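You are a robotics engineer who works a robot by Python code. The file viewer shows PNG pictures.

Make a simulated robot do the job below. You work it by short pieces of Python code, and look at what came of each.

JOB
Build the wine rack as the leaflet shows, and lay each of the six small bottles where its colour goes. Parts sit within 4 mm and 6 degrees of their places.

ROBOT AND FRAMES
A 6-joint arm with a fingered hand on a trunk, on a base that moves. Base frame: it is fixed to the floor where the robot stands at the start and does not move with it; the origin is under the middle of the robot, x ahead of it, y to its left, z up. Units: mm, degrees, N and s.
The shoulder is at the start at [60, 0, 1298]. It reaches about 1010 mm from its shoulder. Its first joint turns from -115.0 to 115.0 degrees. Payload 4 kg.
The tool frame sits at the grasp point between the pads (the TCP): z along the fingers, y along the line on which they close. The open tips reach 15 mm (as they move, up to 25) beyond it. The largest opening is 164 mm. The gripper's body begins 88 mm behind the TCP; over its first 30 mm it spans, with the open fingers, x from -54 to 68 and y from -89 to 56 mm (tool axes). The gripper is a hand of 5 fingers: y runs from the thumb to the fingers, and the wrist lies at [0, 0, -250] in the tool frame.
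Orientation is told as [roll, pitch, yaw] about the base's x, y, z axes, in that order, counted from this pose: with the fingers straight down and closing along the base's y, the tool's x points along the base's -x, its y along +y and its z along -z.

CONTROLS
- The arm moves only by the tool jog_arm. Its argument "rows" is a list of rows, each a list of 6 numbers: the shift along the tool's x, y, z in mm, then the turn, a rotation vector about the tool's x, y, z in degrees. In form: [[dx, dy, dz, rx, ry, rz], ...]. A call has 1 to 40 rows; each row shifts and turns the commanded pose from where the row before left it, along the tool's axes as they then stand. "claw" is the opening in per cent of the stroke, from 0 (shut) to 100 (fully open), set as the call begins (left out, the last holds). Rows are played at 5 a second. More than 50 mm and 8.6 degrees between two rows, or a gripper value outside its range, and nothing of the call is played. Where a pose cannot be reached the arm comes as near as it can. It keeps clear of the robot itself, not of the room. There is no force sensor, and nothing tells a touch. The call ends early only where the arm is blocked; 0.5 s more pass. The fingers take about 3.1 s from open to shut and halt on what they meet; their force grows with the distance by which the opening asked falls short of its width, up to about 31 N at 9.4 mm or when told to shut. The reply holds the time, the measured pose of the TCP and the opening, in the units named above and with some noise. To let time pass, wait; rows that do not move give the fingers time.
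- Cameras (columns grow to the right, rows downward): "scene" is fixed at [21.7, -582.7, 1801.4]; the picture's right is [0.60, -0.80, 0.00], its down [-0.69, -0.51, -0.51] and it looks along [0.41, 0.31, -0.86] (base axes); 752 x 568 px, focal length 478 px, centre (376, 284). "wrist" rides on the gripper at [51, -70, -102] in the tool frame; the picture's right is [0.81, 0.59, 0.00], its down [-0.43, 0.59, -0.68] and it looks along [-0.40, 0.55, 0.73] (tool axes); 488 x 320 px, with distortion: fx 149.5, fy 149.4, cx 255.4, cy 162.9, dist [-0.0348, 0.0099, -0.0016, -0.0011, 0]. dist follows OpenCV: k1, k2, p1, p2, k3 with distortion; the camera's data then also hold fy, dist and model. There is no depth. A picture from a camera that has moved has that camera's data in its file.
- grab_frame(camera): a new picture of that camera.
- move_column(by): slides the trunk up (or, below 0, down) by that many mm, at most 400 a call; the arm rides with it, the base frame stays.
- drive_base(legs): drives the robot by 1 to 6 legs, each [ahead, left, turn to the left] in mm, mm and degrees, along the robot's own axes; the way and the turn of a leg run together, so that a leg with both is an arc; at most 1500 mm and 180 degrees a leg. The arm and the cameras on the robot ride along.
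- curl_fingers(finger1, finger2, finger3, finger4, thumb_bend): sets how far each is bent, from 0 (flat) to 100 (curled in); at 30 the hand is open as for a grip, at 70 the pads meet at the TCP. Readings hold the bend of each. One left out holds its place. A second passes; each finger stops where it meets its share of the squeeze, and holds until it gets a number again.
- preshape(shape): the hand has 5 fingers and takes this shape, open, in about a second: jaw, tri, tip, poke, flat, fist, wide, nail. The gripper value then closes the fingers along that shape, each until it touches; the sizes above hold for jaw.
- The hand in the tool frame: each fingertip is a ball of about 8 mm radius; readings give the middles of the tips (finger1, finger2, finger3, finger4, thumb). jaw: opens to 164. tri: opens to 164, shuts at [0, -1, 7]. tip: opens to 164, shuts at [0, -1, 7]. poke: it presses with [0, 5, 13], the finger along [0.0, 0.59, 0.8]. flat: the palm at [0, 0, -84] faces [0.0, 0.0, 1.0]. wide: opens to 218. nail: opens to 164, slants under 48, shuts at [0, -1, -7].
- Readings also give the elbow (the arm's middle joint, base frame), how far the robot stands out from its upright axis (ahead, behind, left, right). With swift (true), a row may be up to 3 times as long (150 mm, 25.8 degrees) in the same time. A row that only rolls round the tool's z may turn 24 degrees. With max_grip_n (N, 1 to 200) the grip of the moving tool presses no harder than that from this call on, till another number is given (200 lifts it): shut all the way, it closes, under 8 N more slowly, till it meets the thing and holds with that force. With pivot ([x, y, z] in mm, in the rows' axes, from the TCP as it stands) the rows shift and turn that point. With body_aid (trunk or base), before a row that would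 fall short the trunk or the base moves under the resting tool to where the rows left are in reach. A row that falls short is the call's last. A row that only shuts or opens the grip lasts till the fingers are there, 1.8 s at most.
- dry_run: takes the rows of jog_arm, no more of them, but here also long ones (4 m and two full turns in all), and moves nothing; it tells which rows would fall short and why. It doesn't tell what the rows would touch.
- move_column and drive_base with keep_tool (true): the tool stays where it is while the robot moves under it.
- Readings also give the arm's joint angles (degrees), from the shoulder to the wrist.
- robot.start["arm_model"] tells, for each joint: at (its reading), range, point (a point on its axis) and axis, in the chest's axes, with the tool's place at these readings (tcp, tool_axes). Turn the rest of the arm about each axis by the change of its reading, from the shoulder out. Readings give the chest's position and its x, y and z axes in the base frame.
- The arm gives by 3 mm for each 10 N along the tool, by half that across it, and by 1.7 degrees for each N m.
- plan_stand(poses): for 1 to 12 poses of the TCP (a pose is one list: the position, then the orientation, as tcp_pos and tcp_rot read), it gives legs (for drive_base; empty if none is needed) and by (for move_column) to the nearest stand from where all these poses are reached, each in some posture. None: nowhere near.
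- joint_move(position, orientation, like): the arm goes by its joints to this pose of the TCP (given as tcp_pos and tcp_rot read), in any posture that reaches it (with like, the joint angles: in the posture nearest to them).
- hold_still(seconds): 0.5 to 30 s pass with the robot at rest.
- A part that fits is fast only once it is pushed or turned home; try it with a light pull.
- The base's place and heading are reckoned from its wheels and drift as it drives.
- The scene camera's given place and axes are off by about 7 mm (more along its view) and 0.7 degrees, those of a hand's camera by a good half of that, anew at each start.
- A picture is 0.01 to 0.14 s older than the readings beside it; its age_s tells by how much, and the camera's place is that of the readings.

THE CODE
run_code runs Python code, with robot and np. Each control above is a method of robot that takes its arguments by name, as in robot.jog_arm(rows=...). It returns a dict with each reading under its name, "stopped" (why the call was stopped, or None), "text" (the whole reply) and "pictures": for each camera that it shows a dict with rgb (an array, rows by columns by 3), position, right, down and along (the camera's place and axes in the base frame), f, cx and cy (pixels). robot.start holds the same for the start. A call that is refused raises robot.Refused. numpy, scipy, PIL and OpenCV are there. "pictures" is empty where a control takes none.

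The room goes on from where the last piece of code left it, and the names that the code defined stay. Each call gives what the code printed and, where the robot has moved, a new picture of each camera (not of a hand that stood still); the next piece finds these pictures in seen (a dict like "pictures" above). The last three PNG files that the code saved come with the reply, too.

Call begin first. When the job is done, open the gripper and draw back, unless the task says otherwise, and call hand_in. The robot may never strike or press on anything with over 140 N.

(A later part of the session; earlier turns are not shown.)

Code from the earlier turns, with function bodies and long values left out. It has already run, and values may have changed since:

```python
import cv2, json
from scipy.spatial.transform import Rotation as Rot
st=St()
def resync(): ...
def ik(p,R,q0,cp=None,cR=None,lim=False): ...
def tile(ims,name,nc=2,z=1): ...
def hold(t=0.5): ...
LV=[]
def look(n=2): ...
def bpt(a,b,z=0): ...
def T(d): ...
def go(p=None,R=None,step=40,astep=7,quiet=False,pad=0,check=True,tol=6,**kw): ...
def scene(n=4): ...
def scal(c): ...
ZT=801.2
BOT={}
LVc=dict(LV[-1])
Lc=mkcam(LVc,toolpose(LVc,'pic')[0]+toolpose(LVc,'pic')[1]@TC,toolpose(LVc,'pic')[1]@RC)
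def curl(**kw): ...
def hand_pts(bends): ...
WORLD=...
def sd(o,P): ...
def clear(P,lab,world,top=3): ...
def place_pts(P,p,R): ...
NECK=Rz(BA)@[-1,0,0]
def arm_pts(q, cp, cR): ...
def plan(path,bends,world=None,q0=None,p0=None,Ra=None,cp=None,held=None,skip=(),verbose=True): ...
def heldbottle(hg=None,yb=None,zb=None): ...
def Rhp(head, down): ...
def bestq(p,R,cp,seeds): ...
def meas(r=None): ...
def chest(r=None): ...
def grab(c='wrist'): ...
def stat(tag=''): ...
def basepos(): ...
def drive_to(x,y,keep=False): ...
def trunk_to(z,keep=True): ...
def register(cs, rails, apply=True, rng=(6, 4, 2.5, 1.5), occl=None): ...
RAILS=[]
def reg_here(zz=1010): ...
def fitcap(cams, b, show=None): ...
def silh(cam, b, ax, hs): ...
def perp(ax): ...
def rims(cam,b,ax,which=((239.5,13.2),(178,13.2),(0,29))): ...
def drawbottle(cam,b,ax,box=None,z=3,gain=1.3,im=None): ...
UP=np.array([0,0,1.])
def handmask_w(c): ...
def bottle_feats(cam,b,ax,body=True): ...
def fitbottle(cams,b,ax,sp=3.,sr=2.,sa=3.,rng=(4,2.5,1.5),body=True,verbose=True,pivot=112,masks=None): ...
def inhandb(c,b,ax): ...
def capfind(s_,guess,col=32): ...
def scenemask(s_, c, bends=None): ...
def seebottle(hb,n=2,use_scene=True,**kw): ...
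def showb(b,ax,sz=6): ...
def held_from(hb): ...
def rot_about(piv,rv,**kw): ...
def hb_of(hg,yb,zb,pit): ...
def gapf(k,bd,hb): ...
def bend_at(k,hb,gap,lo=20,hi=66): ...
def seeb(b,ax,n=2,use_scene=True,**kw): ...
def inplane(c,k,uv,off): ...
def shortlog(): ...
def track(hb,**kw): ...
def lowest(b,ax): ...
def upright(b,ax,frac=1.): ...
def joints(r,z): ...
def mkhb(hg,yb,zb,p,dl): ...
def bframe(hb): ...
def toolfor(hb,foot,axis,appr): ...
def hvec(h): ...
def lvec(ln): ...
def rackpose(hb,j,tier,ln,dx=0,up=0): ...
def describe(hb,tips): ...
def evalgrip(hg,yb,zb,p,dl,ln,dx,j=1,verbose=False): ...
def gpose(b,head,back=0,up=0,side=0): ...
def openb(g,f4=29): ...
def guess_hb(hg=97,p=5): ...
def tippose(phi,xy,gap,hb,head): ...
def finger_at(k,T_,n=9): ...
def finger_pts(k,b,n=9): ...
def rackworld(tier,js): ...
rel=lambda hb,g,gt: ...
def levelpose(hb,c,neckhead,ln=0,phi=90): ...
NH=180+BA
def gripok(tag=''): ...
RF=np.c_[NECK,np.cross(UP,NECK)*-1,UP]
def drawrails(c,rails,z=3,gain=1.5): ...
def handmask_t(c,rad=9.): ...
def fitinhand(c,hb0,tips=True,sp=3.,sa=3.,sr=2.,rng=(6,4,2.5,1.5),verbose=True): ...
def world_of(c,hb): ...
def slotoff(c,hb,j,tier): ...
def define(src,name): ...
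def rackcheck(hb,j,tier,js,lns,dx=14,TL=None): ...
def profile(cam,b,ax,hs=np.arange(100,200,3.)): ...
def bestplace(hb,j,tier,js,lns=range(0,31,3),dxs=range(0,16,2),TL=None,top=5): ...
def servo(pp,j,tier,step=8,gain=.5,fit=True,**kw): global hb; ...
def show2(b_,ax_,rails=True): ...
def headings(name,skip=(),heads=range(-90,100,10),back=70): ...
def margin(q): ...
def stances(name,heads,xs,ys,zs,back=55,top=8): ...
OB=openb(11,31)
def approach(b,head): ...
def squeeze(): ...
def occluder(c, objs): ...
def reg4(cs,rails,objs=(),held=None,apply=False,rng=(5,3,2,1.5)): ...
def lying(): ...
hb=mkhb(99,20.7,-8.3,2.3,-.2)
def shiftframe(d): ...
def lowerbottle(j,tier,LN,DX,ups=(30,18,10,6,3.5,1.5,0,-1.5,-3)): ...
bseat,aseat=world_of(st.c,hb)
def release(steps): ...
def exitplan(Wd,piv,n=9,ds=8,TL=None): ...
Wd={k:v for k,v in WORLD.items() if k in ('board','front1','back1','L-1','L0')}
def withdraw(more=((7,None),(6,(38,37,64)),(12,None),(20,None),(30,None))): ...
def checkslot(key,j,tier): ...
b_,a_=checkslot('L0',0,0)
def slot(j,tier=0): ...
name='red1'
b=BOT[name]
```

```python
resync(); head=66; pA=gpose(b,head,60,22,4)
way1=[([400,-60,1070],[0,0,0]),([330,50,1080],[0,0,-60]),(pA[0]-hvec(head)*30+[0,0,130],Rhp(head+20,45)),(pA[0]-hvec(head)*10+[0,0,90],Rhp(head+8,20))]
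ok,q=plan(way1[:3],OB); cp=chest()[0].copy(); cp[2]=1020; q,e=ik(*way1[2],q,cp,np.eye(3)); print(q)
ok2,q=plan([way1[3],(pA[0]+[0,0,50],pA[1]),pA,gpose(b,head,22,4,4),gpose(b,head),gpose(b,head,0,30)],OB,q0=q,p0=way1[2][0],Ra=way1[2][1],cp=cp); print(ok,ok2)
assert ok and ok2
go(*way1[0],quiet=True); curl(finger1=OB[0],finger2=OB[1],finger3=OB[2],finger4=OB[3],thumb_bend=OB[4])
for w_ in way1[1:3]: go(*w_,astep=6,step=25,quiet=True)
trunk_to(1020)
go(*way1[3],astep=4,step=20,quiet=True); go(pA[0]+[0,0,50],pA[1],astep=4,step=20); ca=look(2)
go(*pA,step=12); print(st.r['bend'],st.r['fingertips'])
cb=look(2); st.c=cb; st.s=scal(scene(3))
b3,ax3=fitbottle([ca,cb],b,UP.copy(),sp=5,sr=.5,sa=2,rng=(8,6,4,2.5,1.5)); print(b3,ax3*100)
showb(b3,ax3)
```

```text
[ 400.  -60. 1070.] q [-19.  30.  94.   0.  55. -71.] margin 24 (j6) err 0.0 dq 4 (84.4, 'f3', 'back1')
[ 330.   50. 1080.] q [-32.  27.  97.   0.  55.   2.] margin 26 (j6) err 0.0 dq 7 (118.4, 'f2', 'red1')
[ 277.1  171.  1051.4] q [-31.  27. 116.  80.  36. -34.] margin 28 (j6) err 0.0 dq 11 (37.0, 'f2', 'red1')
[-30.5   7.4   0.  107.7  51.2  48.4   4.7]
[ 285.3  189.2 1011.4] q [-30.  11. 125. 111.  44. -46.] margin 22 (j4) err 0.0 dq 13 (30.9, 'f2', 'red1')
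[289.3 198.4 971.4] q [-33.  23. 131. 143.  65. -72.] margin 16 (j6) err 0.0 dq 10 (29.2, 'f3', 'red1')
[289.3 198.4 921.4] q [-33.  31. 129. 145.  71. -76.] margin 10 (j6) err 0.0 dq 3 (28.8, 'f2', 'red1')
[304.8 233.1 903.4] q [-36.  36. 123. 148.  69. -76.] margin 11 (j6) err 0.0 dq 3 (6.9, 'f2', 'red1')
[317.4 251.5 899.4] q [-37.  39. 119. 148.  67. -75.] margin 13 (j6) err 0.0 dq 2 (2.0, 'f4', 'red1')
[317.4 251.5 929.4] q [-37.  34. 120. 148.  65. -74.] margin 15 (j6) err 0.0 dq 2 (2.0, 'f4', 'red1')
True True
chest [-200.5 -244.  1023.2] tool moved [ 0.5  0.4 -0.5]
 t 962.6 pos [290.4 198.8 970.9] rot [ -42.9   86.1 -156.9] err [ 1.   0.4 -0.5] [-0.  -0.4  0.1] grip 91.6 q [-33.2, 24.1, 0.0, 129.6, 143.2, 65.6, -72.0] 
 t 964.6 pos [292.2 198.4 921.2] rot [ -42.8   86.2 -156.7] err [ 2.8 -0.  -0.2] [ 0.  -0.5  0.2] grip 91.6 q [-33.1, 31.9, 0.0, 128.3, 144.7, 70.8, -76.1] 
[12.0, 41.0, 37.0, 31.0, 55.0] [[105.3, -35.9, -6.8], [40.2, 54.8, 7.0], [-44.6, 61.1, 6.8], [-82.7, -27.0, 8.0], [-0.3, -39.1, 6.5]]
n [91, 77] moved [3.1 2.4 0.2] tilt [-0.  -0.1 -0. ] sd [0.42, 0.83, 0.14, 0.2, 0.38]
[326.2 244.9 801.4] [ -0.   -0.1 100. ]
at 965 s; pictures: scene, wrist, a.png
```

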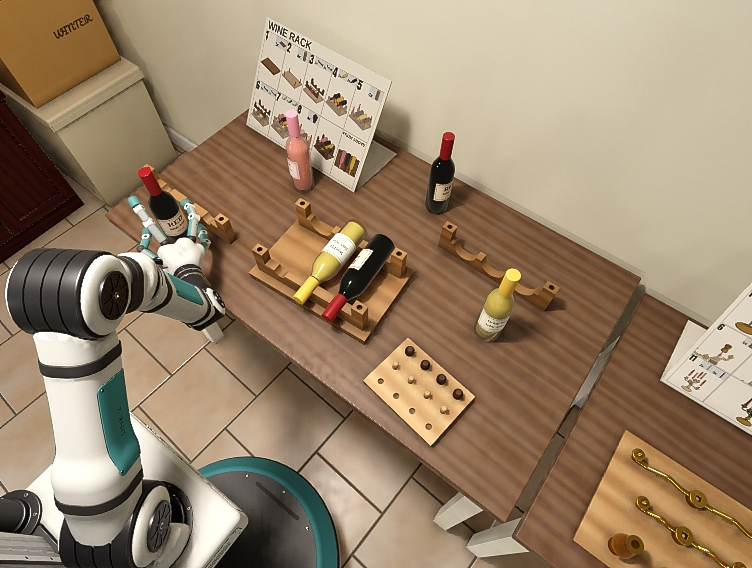

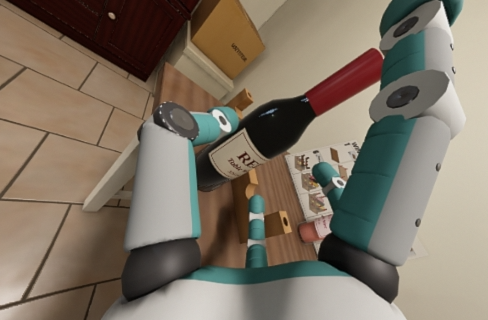

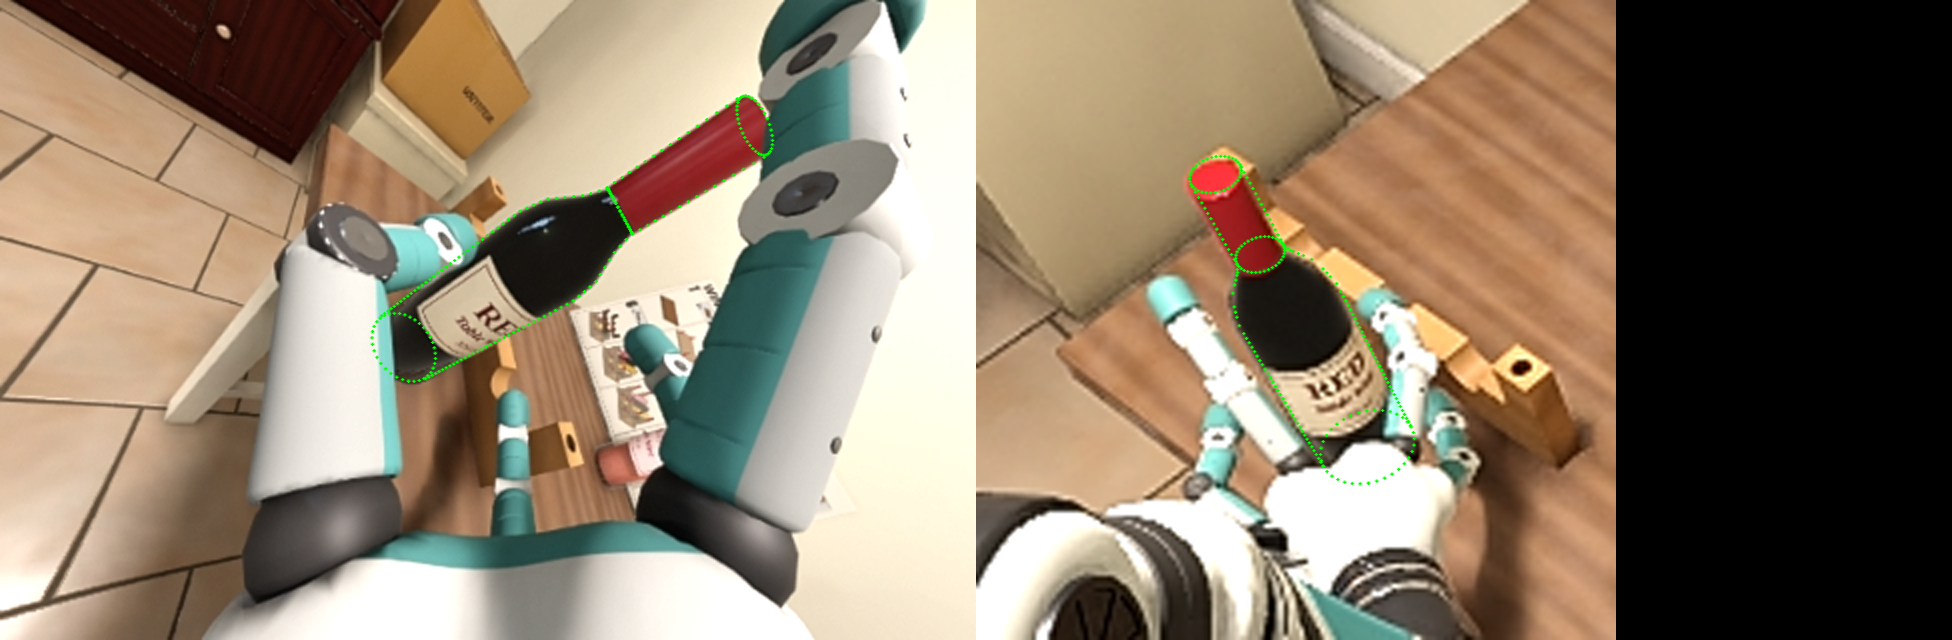

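```python
def approach(b,head):
    go(*gpose(b,head,22,4,4),step=10,quiet=True); c=look(2); st.c=c
    b1,a1=fitbottle([c],b,UP.copy(),sp=2,sr=.5,sa=1.5); d=(b1+a1*100-b); print('seen',d,'cmd-meas',st.p-c['tp'])
    e=st.p-c['tp']; d[2]=0; d=np.clip(d,-3,3)*.7
    for bk,up,sd_ in ((0,2,4),(0,0,0)):
        p,R=gpose(b+d,head,bk,up,sd_); go(p+e*.7,R,step=6,quiet=True)
    o=openb(2); curl(finger2=o[1],finger3=o[2],thumb_bend=o[4]); print(st.r['bend'])
    c=look(2); st.c=c; st.s=scal(scene(3)); h0=(c['tR'].T@(b+d-c['tp']),c['tR'].T@UP); inhandb(c,b+d,UP); h=fitinhand(c,h0,tips=False,sp=2,sa=1,sr=.6,rng=(4,2.5,1.5)); print(describe(h,c['tips'])); showb(*world_of(c,h)); return h
b=np.array([326.2,244.9,ZT]); BOT[name]=b; WORLD[name]=('bottle',b,UP.copy())
hb=approach(b,head)
```

```text
n [76] moved [-0.6 -0.7  0.3] tilt [ 0.2  0.1 -0. ] sd [0.36, 0.58, 0.35, 0.17, 0.26]
seen [ -0.7  -0.7 100.3] cmd-meas [-1.  -1.1  1.1]
[12.0, 47.0, 44.0, 31.0, 60.0]
  in hand: grip height 97.0, y 7.2, z -5.2, lean y -2.7 z -2.9
n 95 hg 97.7 y 7.0 z -6.3 lean y -2.4 z -2.7 sd [0.4 0.4 0.4 0.3 0.3] tip h [128.9  58.4  98.1] past [14.1 11.8 13.8] gaps [4.8 5.5 1.4]
[[204.6 -38.4   4.5]
 [128.9  40.   14.1]
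 [ 58.4  41.6  11.8]
 [ 15.9 -37.5  10.5]
 [ 98.1 -36.   13.8]]
at 970 s; pictures: scene, wrist, a.png
```

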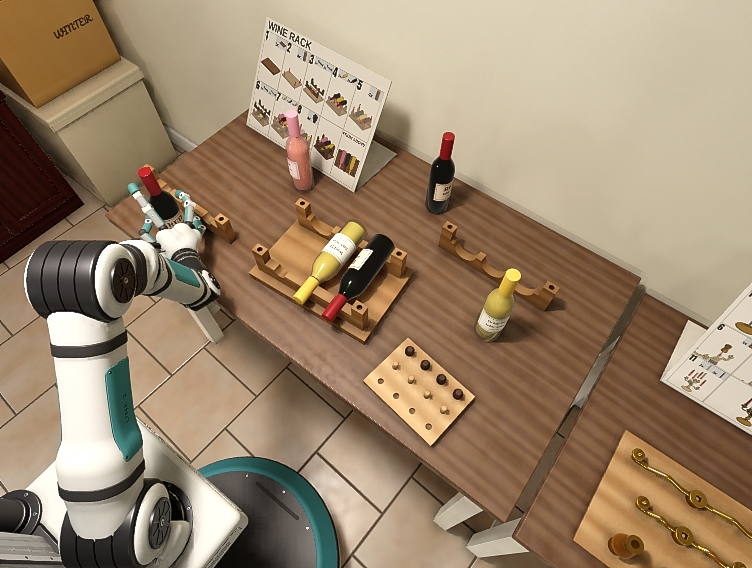

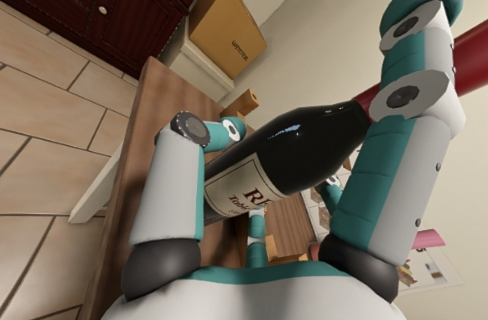

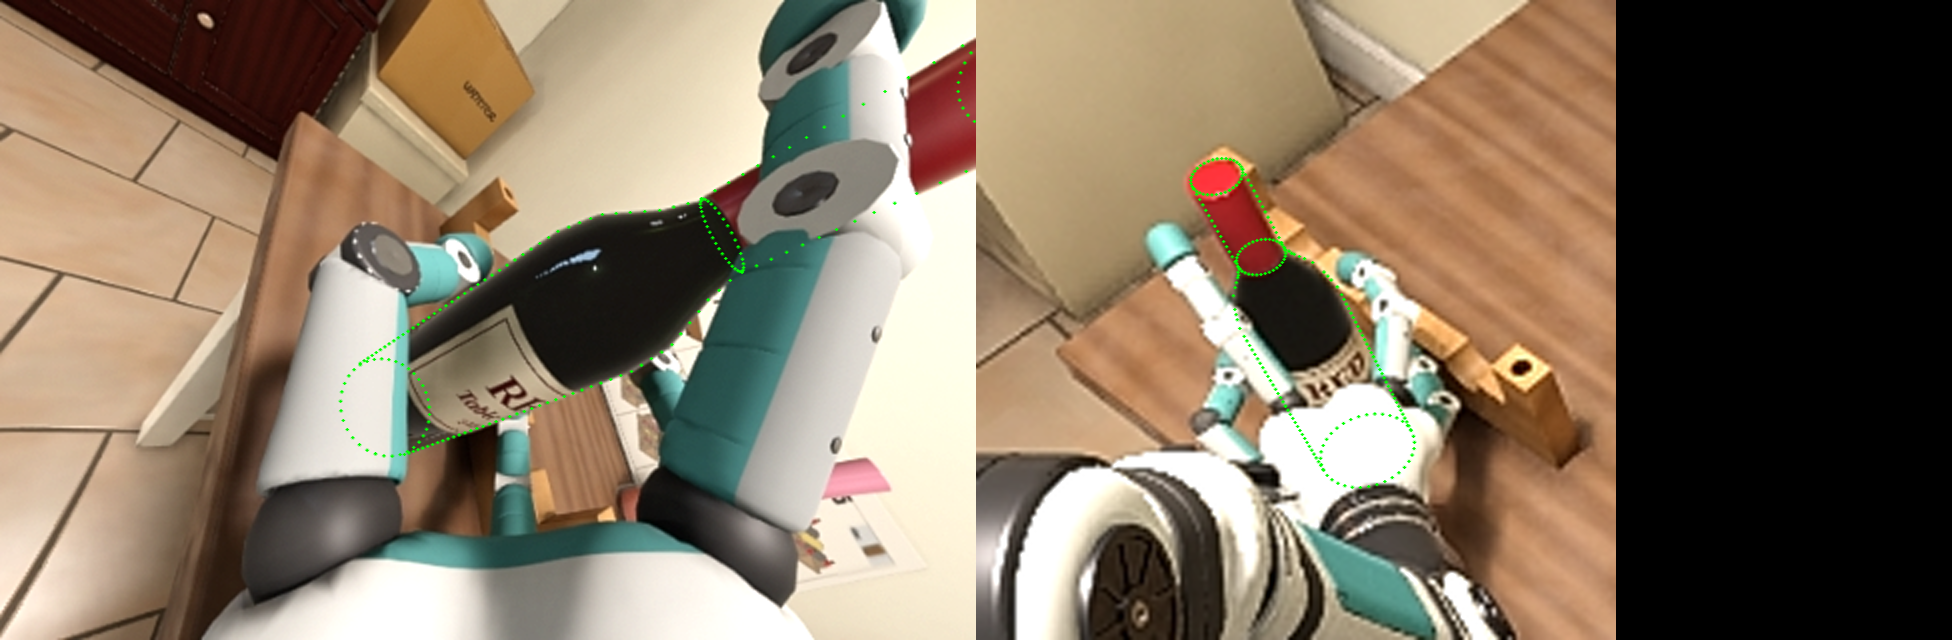

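```python
go(st.p+st.R@[0,-1.6,.8],quiet=True)
hb=squeeze(); WORLD.pop(name)
D=describe(hb,st.c['tips'])[[1,2,4]]; assert D[:,2].min()>11
go(st.p+[0,0,22],step=6,quiet=True); curl(finger1=42,finger4=3); hold(1); shortlog(); print(st.r['fingertips'])
c=look(2); st.c=c; st.s=scal(scene(3)); hb=fitinhand(c,hb); T0=np.array(st.r['fingertips']); BH=list(T0); showb(*world_of(c,hb))
cen=(lambda w:w[0]+w[1]*95)(world_of(c,hb)); print(cen)
way1=[levelpose(hb,cen+[0,0,60],head+4,0,5),levelpose(hb,(370,200,1010),head+20,0,42)]
ok,q=plan(way1,BH,held=held_from(hb))
cp=chest()[0].copy(); cp[2]=1235; q,e=ik(*way1[-1],q,cp,np.eye(3)); print(q,e)
way2=[levelpose(hb,(410,110,1000),100,0,82),levelpose(hb,(430,40,1000),140,0,84),levelpose(hb,(460,-40,1000),NH,10,87),rackpose(hb,1,0,21,12,90),rackpose(hb,1,0,21,12,40)]
ok2,q=plan(way2,BH,held=held_from(hb),q0=q,p0=way1[-1][0],Ra=way1[-1][1],cp=cp); print(ok,ok2)
bestplace(hb,1,0,(-1,0))
```

```text
t 972.1 bend [12.0, 46.0, 45.0, 31.0, 70.0] f2 [27.1 47.4 11.4] f3 [-31.4  48.6  10.8] th [ -0.5 -14.7  11.3]
  t 973.3 bend [12.0, 46.0, 44.0, 31.0, 68.0] f2 [25.8 50.9 11.7] f3 [-32.9  51.8  11.2] th [  0.6 -10.5   5.3]
n 68 hg 100.1 y 19.5 z -10.1 lean y 0.8 z -2.0 sd [0.5 0.6 0.5 0.8 0.7] tip h [125.6  67.   99.7] past [22.6 20.1 15.3] gaps [-5.3 -3.9 -3.6]
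n 68 hg 100.1 y 19.3 z -10.2 lean y 1.2 z -1.7 sd [0.5 0.6 0.5 0.8 0.7] tip h [125.9  67.3  99.7] past [22.7 20.4 15.5] gaps [-5.2 -3.5 -3.7]
  t 977.1 bend [38.0, 45.0, 43.0, 0.0, 70.0] f2 [25.3 52.3 11.8] f3 [-32.   53.3  10.7] th [ 0.2 -9.2  7.1]
[[71.4, -23.6, 7.5], [25.3, 52.3, 11.8], [-32.0, 53.3, 10.7], [-112.2, -35.4, -10.4], [0.2, -9.2, 7.1]]
n 79 hg 101.3 y 20.2 z -9.7 lean y 0.3 z -2.6 sd [0.7 0.6 0.4 0.4 0.3] tip h [125.7  68.6 100.5] past [22.7 18.9 16.8] gaps [-4.6 -3.7 -3.4]
[333.9 238.3 924.4]
[318.4 254.7 989.2] q [-35.  25. 119. 136.  54. -66.] margin 20 (j5) err 0.0 dq 4 (30.2, 'held', 'c')
[ 350.6  212.4 1007.8] q [-30.  23.  94.  53.  47.   2.] margin 30 (j4) err 0.0 dq 13 (34.4, 'held', 'c')
[-30.1  41.8   0.   98.9  77.1  37.2 -30.3] 6.430697276351611e-13
[388.9 113.4 991.2] q [-32.  46.  81.   6.  51.  18.] margin 30 (j6) err 0.0 dq 11 (46.6, 'held', 'c')
[411.9  28.8 990.9] q [-25.  45.  83.   4.  54. -28.] margin 27 (j6) err 0.0 dq 7 (66.0, 'held', 'back1')
[455.4 -61.9 994.3] q [-21.  47.  80. -11.  57. -68.] margin 23 (j6) err 0.0 dq 5 (65.1, 'held', 'back1')
[474.  -72.6 956. ] q [-23.  54.  75. -24.  58. -57.] margin 23 (j6) err 0.0 dq 7 (31.4, 'f3', 'back1')
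[474.  -72.6 906. ] q [-23.  59.  73. -25.  55. -55.] margin 24 (j6) err 0.0 dq 2 (13.3, 'held', 'back1')
True True
(24, 12, [(2.3, 'f1', 'front1'), (2.8, 'oth', 'nb0'), (3.3, 'f2', 'board'), (3.4, 'o3', 'back1')])
(27, 12, [(2.3, 'f2', 'board'), (2.9, 'oth', 'nb0'), (3.0, 'f1', 'front1'), (3.4, 'o3', 'back1')])
(24, 10, [(1.4, 'o3', 'back1'), (2.8, 'oth', 'nb0'), (3.3, 'f2', 'board'), (3.7, 'f4', 'nb0')])
(27, 10, [(1.4, 'o3', 'back1'), (2.3, 'f2', 'board'), (3.0, 'oth', 'nb0'), (3.8, 'o2', 'board')])
(30, 10, [(1.4, 'f2', 'board'), (1.4, 'o3', 'back1'), (2.6, 'o2', 'board'), (3.2, 'oth', 'nb0')])
release [39.5 38.5 67.2]
at 978 s; pictures: scene, wrist, a.png
```

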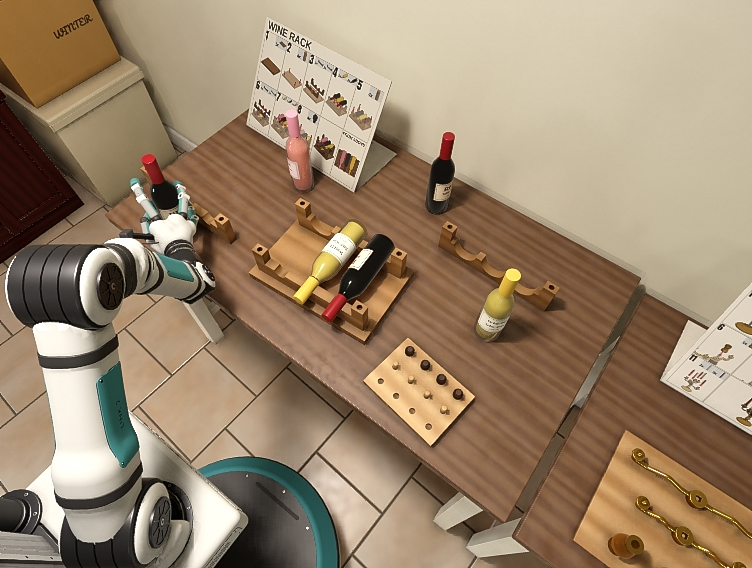

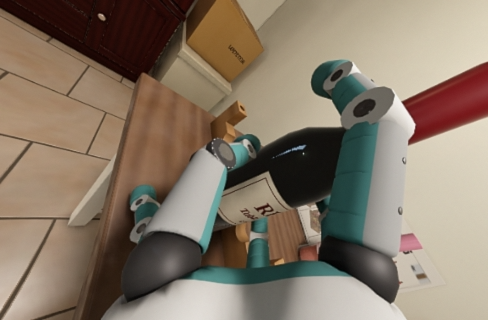

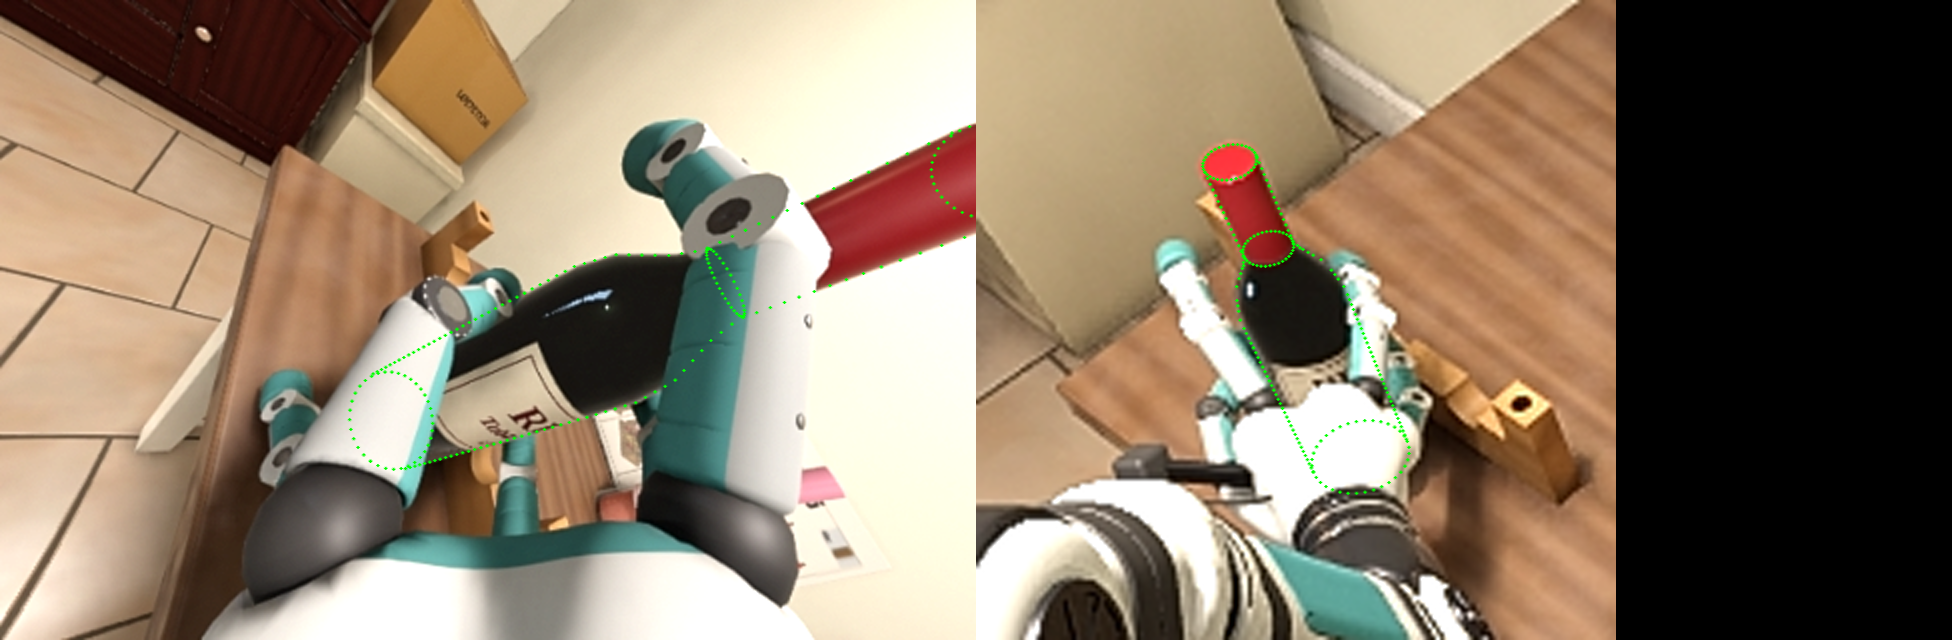

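```python
hb=(hb[0]+hb[1]*2.2,hb[1]); LN,DX=25,12
way2=way2[:3]+[rackpose(hb,1,0,LN,DX,90)]
go(*way1[0],step=12,astep=3,quiet=True); gripok(); go(*way1[1],step=10,astep=3,quiet=True); gripok()
trunk_to(1235); gripok()
ok,q=plan(way2,BH,held=held_from(hb),verbose=False); assert ok
go(*way2[0],step=10,astep=3,quiet=True); gripok()
for w_ in way2[1:]: go(*w_,step=15,astep=5,quiet=True); gripok()
def overslot(j,tier,LN,DX,ups=(70,50)):
    c=look(2); st.c=c; st.e=st.p-c['tp']; st.w=Rot.from_matrix(st.R@c['tR'].T).as_rotvec(); cs=[c]
    for up in ups: servo(rackpose(hb,j,tier,LN,DX,up),j,tier,fit=False); cs.append(st.c)
    Y=[reg4([c_],RAILS,lying(),hb) for c_ in cs]; h=fitinhand(st.c,hb); st.s=scal(scene(3)); show2(*world_of(st.c,hb)); return np.array(Y),h
Y,h=overslot(1,0,LN,DX)
```

```text
tips moved 0.0
 tips moved 2.1
chest [-199.8 -241.9 1232.9] tool moved [1.1 1.7 0. ]
 tips moved 2.1
 tips moved 2.1
 tips moved 1.7
 tips moved 1.7
 tips moved 1.7
cmd-meas [-1.7 -0.2 -2.1] [ 0.1  0.1 -0. ] tips [  71.4  -23.6    7.5   27.    51.    11.7  -31.1   54.    10.7 -112.2  -35.4  -10.4   -0.4   -7.7    6.3]
  neckward 11.9 | at back rail left,up [ 0.5 69.7] | at front rail [ 0.5 70.4]
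cmd-meas [-1.6  0.4 -0.6] [ 0.2 -0.  -0.1] tips [  71.4  -23.6    7.5   27.    51.    11.7  -31.1   54.    10.7 -112.2  -35.4  -10.4   -0.4   -7.7    6.3]
  neckward 12.1 | at back rail left,up [-0.3 48.1] | at front rail [-0.5 48.9]
drift [2.72, 0.11, -1.98, -0.73] sd [0.16, 0.42, 0.3, 0.13] n [38, 124] rms 0.62
drift [2.65, -0.14, -1.94, -0.68] sd [0.14, 0.24, 0.19, 0.08] n [30, 107] rms 0.65
drift [0.22, 0.92, 0.74, -0.28] sd [0.14, 0.16, 0.16, 0.05] n [29, 85] rms 0.54
n 75 hg 99.8 y 20.2 z -10.6 lean y -0.8 z -2.5 sd [0.6 0.5 0.4 0.4 0.4] tip h [125.4  67.3  99.1] past [23.5 20.  16.9] gaps [-5.1 -3.6 -4.6]
at 1000 s; pictures: scene, wrist, a.png
```

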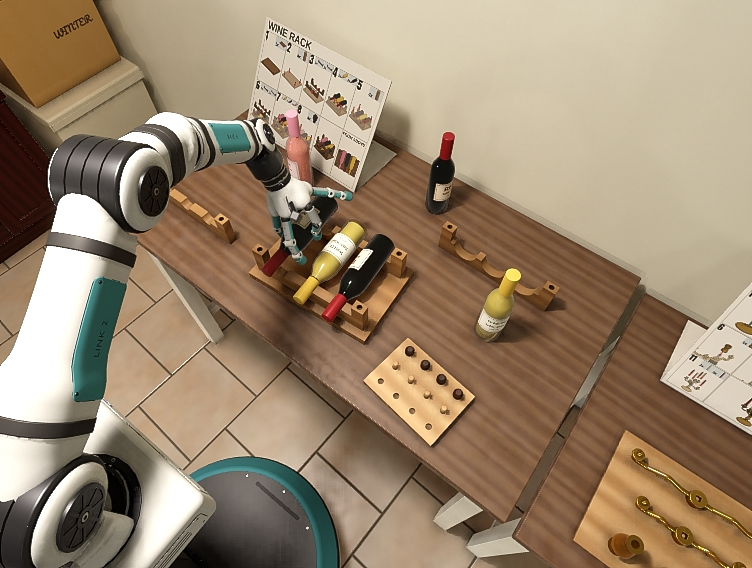

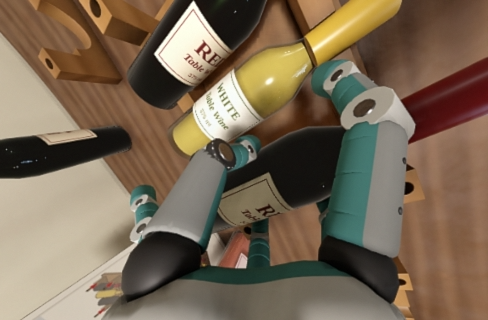

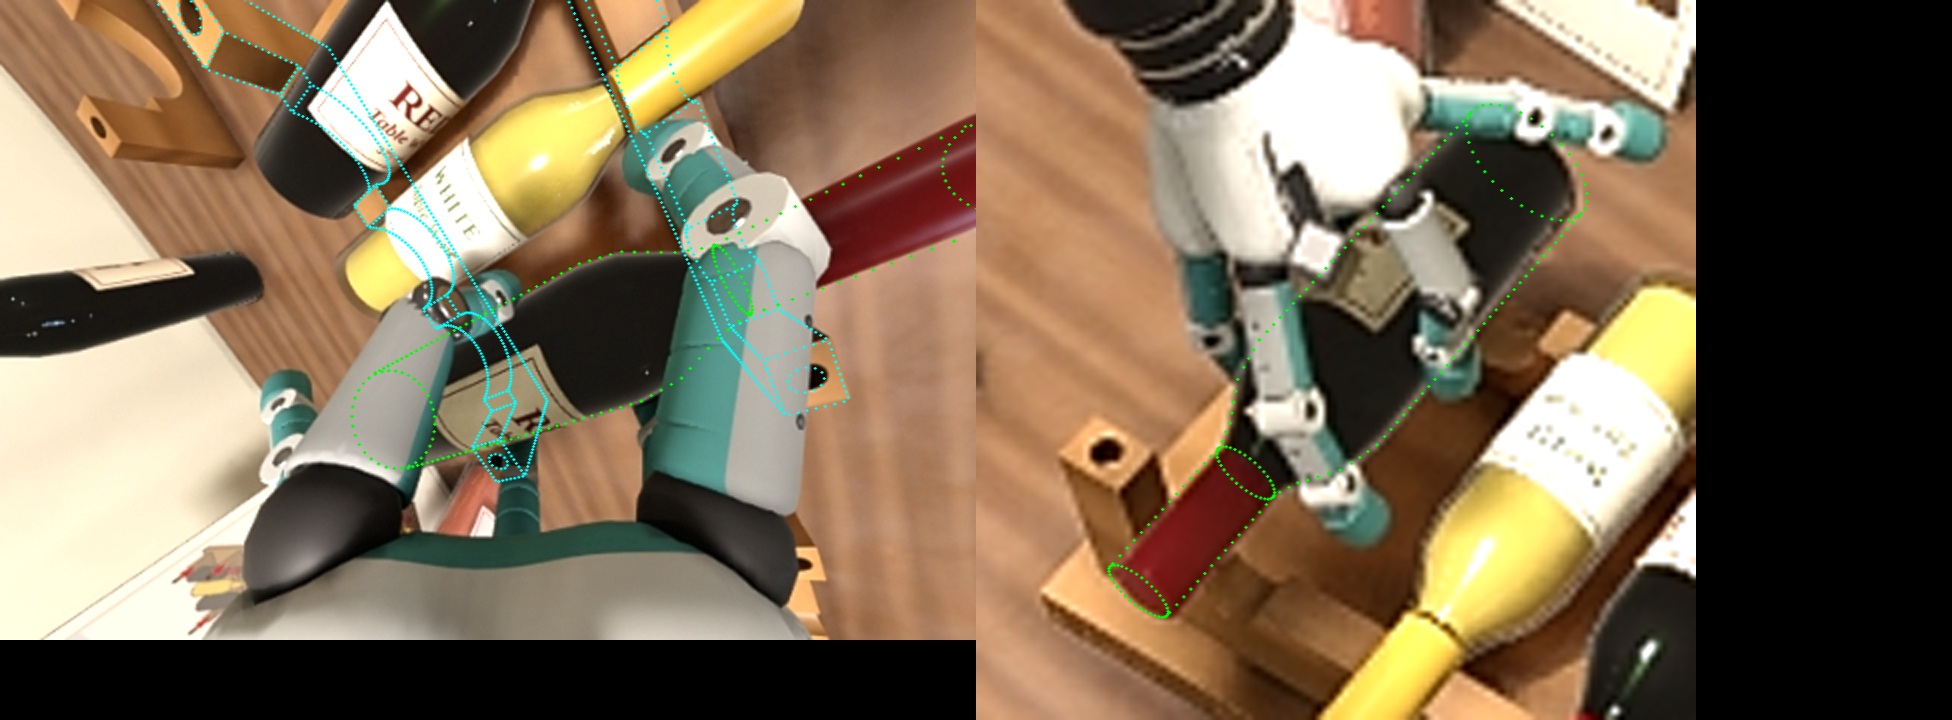

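```python
hb=mkhb(98.7,20.6,-9.8,2.5,.4); T0=np.array(st.r['fingertips'])
lowerbottle(1,0,LN,DX,ups=(30,18,9,5,2.5,.5,-1.5,-3))
```

```text
cmd-meas [-2.4  0.2 -1.6] [ 0.1 -0.  -0.3] tips [  71.4  -23.6    7.5   27.    51.    11.7  -31.1   54.    10.7 -112.2  -35.4  -10.4   -0.4   -7.7    6.3]
  neckward 11.4 | at back rail left,up [ 0.2 30.2] | at front rail [-0.5 30.6]
 tips moved 0.0
cmd-meas [-1.8 -0.4 -1.2] [ 0.1 -0.  -0.4] tips [  71.4  -23.6    7.5   27.    51.    11.7  -31.1   54.    10.7 -112.2  -35.4  -10.4   -0.4   -7.7    6.3]
  neckward 12.2 | at back rail left,up [ 0.9 17.6] | at front rail [ 0.1 17.9]
 tips moved 0.0
cmd-meas [-1.2  0.5 -0.1] [ 0.1  0.3 -0.1] tips [  71.4  -23.6    7.5   27.    51.    11.7  -31.1   54.    10.7 -112.2  -35.4  -10.4   -0.4   -7.7    6.3]
  neckward 12.6 | at back rail left,up [-0.6  8. ] | at front rail [-0.2  7.4]
 tips moved 0.0
cmd-meas [-1.6  0.2 -1.8] [0.1 0.3 0. ] tips [  71.4  -23.6    7.5   27.    51.    11.7  -31.1   54.    10.7 -112.2  -35.4  -10.4   -0.4   -7.7    6.3]
  neckward 11.9 | at back rail left,up [-0.3  6.1] | at front rail [0.4 5.6]
 tips moved 0.0
cmd-meas [-1.9  0.6 -1. ] [ 0.1  0.2 -0.1] tips [  71.4  -23.6    7.5   27.    51.    11.7  -31.1   54.    10.7 -112.2  -35.4  -10.4   -0.4   -7.7    6.3]
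  neckward 11.7 | at back rail left,up [-0.6  2.8] | at front rail [-0.2  2.5]
 tips moved 0.0
cmd-meas [-2.6  1.2 -1.4] [0.1 0.5 0.2] tips [  71.4  -23.6    7.5   27.    51.    11.7  -31.1   54.    10.7 -112.2  -35.4  -10.4   -0.4   -7.7    6.3]
  neckward 10.9 | at back rail left,up [-1.5  1.5] | at front rail [-0.4  0.5]
 tips moved 0.0
cmd-meas [-1.8  0.7 -2.2] [-0.   0.5  0.1] tips [  71.4  -23.6    7.5   27.    51.    11.7  -31.1   54.    10.7 -112.2  -35.4  -10.4   -0.4   -7.7    6.3]
  neckward 11.7 | at back rail left,up [-0.9  0.4] | at front rail [ 0.  -0.7]
 tips moved 0.0
cmd-meas [-1.8  0.5 -3.4] [-0.1  0.5  0.1] tips [  71.4  -23.6    7.5   27.    51.    11.7  -31.1   53.    10.9 -112.2  -35.4  -10.4   -0.4   -7.7    6.3]
  neckward 11.7 | at back rail left,up [-0.8  0.1] | at front rail [ 0.2 -1. ]
 tips moved 1.0
touch at -3
[(3.1, 'f2', 'board'), (4.2, 'f1', 'front1'), (5.8, 'f3', 'board'), (6.2, 'f1', 'L0'), (6.3, 'f3', 'back1'), (6.8, 'f4', 'L0')]
at 1010 s; pictures: scene, wrist, a.png
```

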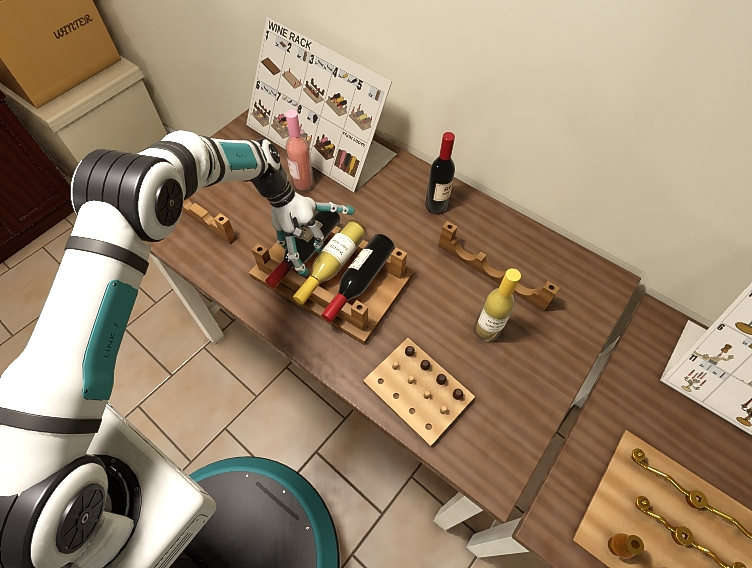

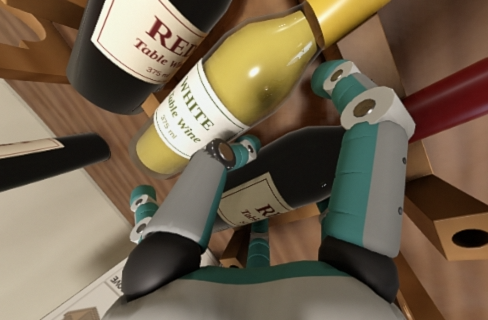

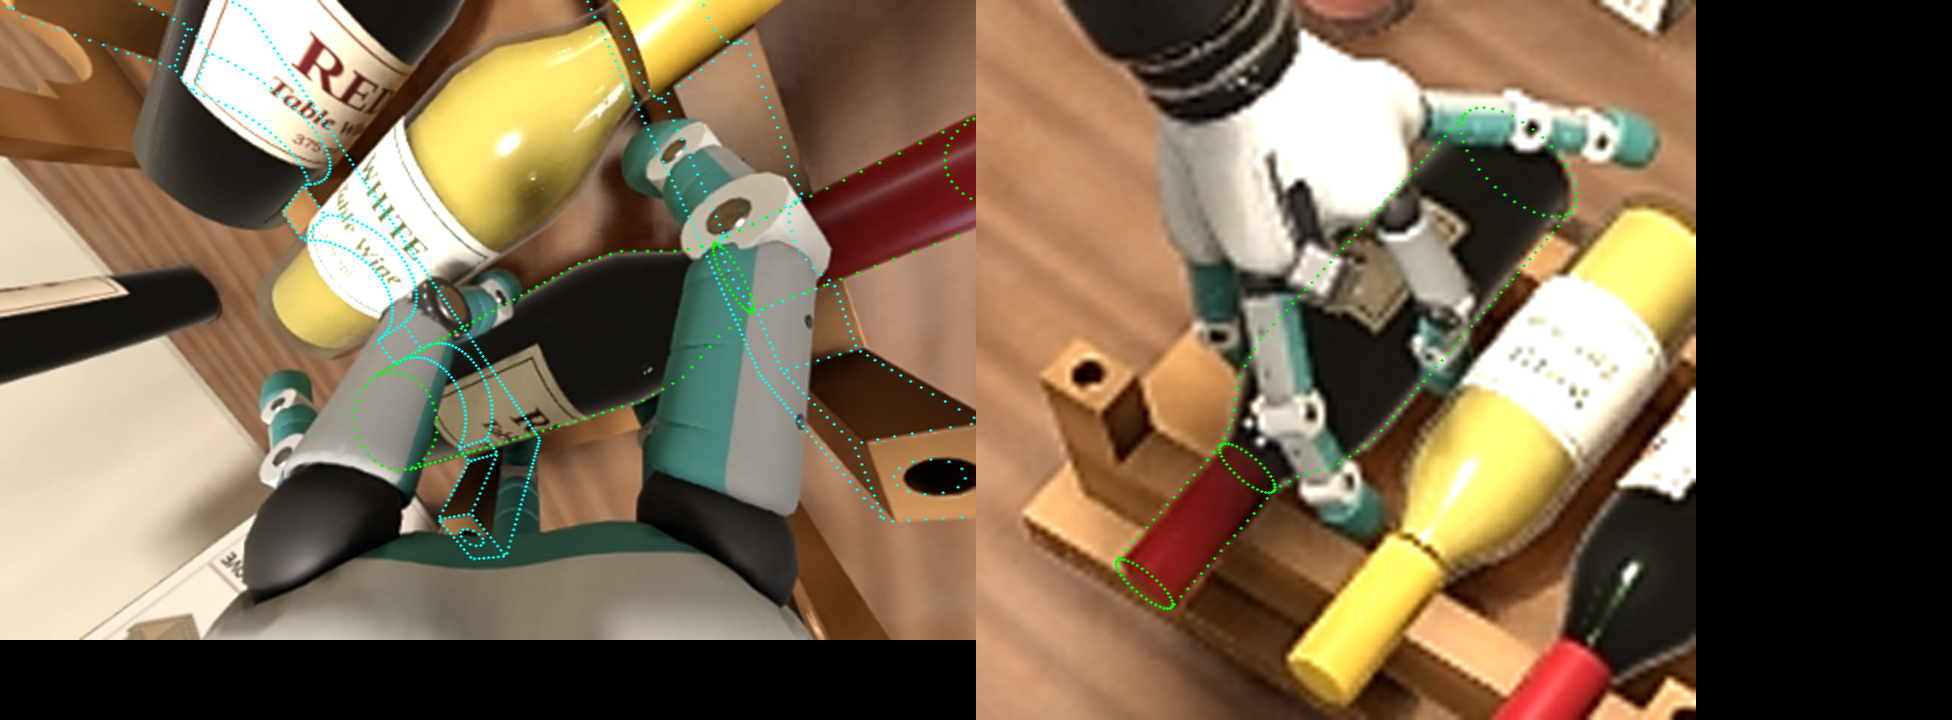

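```python
go(st.p+[0,0,1.5],quiet=True); bseat,aseat=world_of(st.c,hb)
release([(43,42,68),(39,38.5,66)])
WORLD['L1']=('bottle',slot(1)+NECK*((bseat-slot(1))@NECK),NECK.copy())
Wd={k:v for k,v in WORLD.items() if k in ('board','front1','back1','L1','L0')}
P,lab=hand_pts(np.array(st.r['fingertips'])); z=st.c['tR'][:,2]
for d in (0,7,13,25,45,75): print(d,clear(place_pts(P,st.c['tp']-z*d,st.c['tR']),lab,Wd,5))
```

```text
t 1012.2 bend [42.0, 43.0, 42.0, 0.0, 69.0] f2 [32.4 53.5 11.2] f3 [-35.   55.3   9.6] th [  0.2 -12.2   7.8]
  t 1013.5 bend [42.0, 39.0, 39.0, 0.0, 64.0] f2 [38.1 58.7  9.8] f3 [-39.1  59.2   8.8] th [  0.1 -18.9   5.7]
cmd-meas [-2.2  1.6 -1.8] [[62.2, -19.5, 5.8], [37.5, 60.1, 9.0], [-39.1, 59.2, 8.8], [-112.2, -35.4, -10.4], [0.1, -15.5, 8.6]]
0 [(-1.2, 'th', 'L0'), (-0.8, 'f3', 'L1'), (0.8, 'f2', 'L1'), (1.0, 'f2', 'board'), (1.9, 'f3', 'back1')]
7 [(-0.6, 'f3', 'L1'), (1.2, 'f2', 'L1'), (2.0, 'th', 'L0'), (2.0, 'th', 'L1'), (2.2, 'f3', 'back1')]
13 [(-0.3, 'f3', 'L1'), (0.5, 'th', 'L1'), (1.4, 'f2', 'L1'), (2.4, 'f3', 'back1'), (5.4, 'th', 'L0')]
25 [(0.3, 'th', 'L1'), (0.4, 'f3', 'L1'), (2.1, 'f2', 'L1'), (3.7, 'f3', 'back1'), (10.6, 'f1', 'L1')]
45 [(7.4, 'f3', 'back1'), (7.7, 'th', 'L1'), (8.4, 'f3', 'L1'), (8.5, 'f2', 'L1'), (17.2, 'f1', 'L1')]
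75 [(8.6, 'f3', 'back1'), (29.2, 'f2', 'L1'), (29.4, 'th', 'L1'), (30.5, 'f3', 'L1'), (36.0, 'f2', 'front1')]
at 1014 s; pictures: scene, wrist
```

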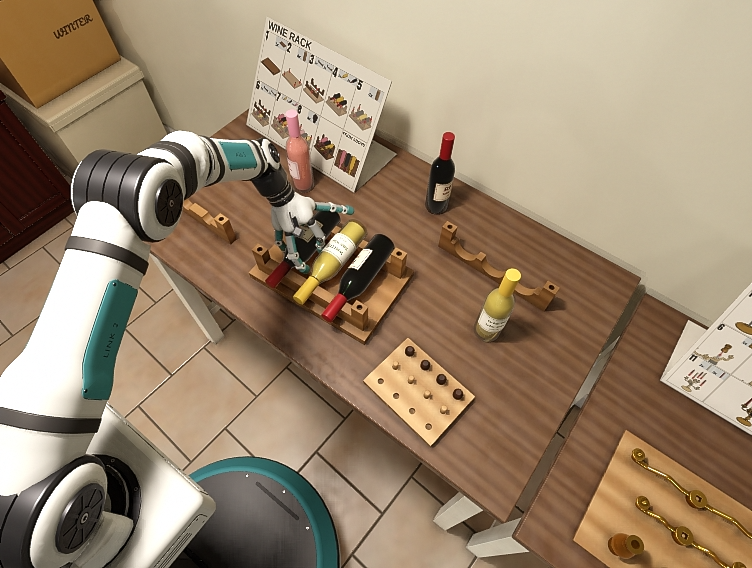

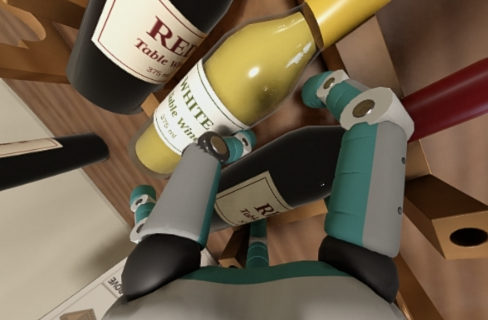

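```python
go(st.p+NECK*1.5+[0,0,1.5],quiet=True); curl(finger2=37,finger3=36.5); shortlog()
withdraw(((6,None),(6,(37,36.5,64)),(12,None),(20,None),(30,None)))
for k,j in (('L1',1),('L0',0),('L-1',-1)):
    b_,a_=checkslot(k,j,0); WORLD[k]=('bottle',slot(j)+NECK*((b_-slot(j))@NECK),NECK.copy())
    if j==1: show2(b_,a_)
```

```text
t 1016.2 bend [42.0, 39.0, 35.0, 0.0, 66.0] f2 [33.4 63.  11.1] f3 [-47.   63.5   7.4] th [  0.  -16.1   7. ]
6 tips moved [0.  9.5 2.4 0.  1.8] cmd-meas [-1.3  0.4 -1.5]
6 tips moved [0.  0.  1.5 0.  0. ] cmd-meas [-2.2 -1.9 -1.5]
12 tips moved [0. 0. 1. 0. 0.] cmd-meas [-1.6 -0.6 -1.7]
20 tips moved [0. 0. 0. 0. 0.] cmd-meas [ 0.3 -0.3 -1. ]
30 tips moved [0. 0. 0. 0. 0.] cmd-meas [-1.5 -2.  -0.6]
n [61, 117] moved [ 1.1 -0.  -1.8] tilt [ 0.  -0.2 -0.1] sd [0.54, 0.53, 0.22, 0.3, 0.31]
L1 neckward 10.6 back [ 0.2 -1.7] front [-0.4 -1.9]
n [86, 118] moved [-0.4 -0.8 -0.6] tilt [-0.   0.1 -0.2] sd [0.23, 0.42, 0.22, 0.15, 0.26]
L0 neckward 9.7 back [-0.9 -0.3] front [-0.6 -0.9]
n [31, 108] moved [-3.2 -0.2 -0.5] tilt [ 0.  -0.3 -0.6] sd [0.32, 0.43, 0.58, 0.3, 0.3]
L-1 neckward 15.5 back [0.5 0.3] front [-0.3 -1.4]
at 1026 s; pictures: scene, wrist, a.png
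```

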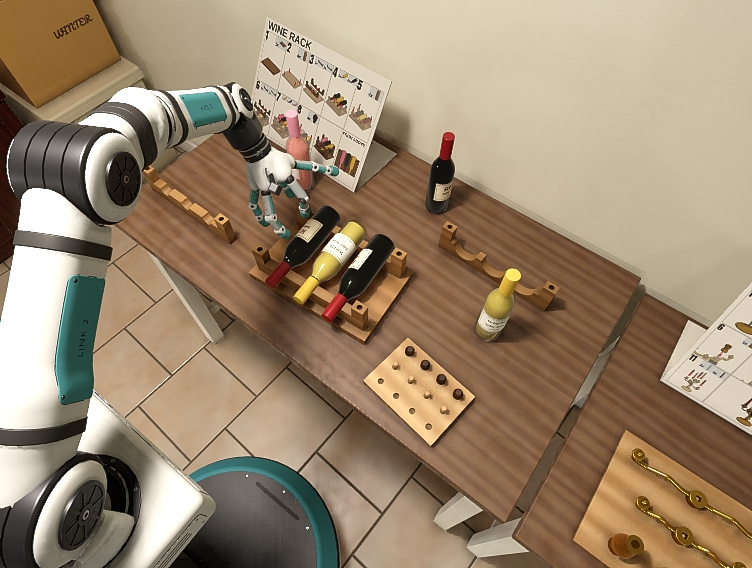

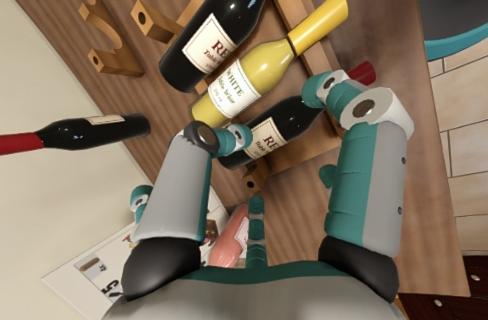

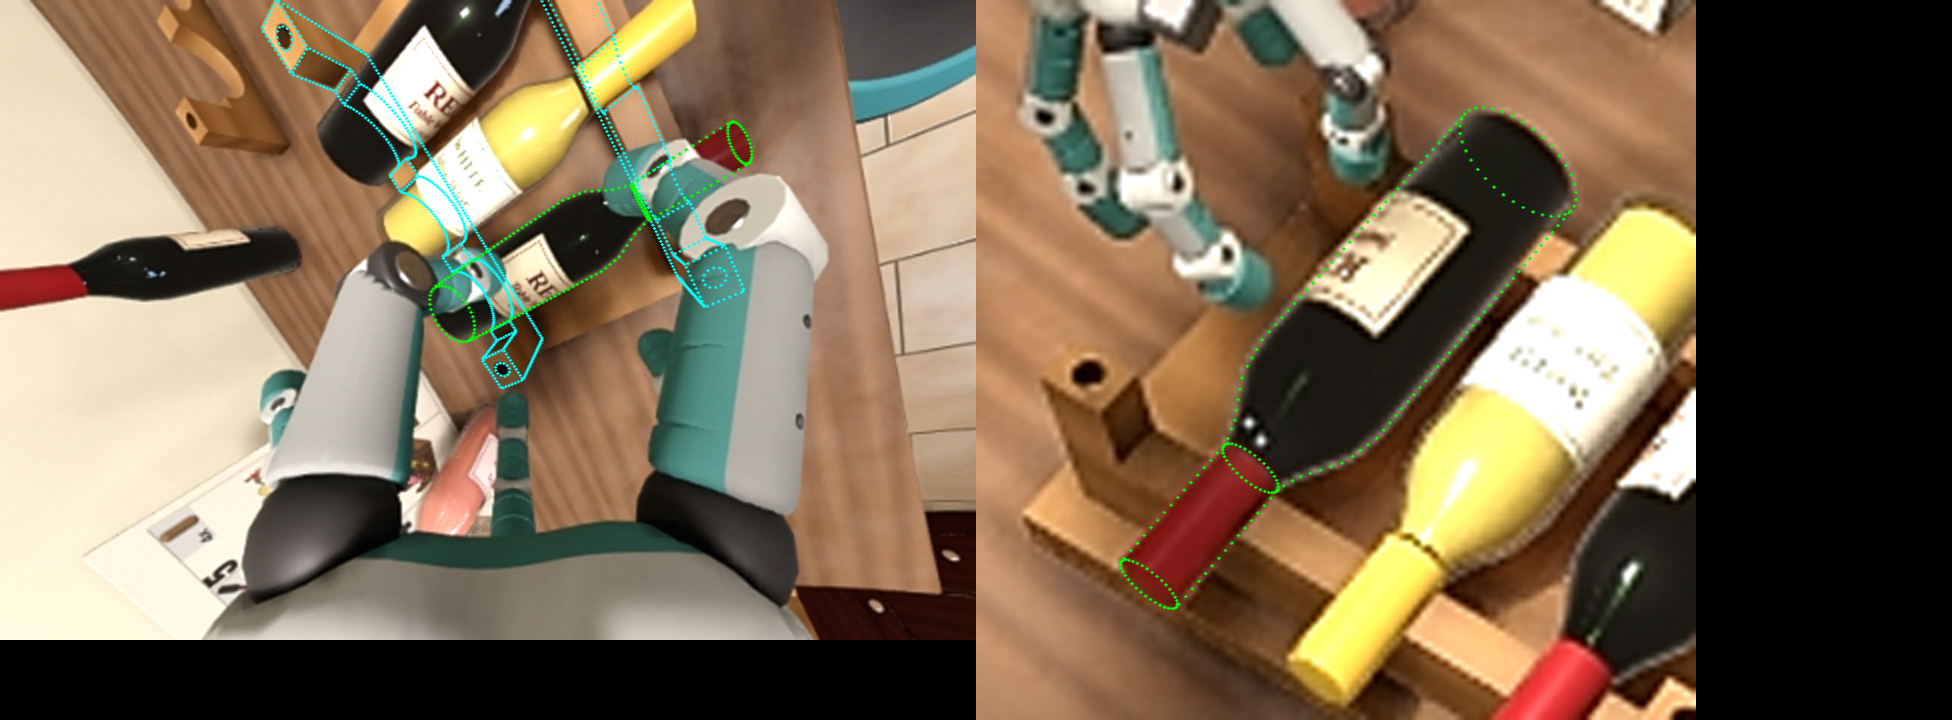

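```python
import os
print([np.round(c_['position']) for c_ in LV], np.round(Lc['position']), np.round(LVc['position']))
tile([cv2.resize(c_['rgb'],None,fx=2,fy=2,interpolation=cv2.INTER_CUBIC) for c_ in (Lc,LVc)],'a.png')
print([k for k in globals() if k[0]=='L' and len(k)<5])
```

```text
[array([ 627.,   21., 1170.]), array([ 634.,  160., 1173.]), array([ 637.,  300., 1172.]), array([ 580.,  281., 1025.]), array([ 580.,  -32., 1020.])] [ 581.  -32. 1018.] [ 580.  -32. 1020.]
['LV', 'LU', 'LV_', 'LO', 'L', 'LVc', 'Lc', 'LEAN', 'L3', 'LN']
at 1026 s; pictures: a.png
```

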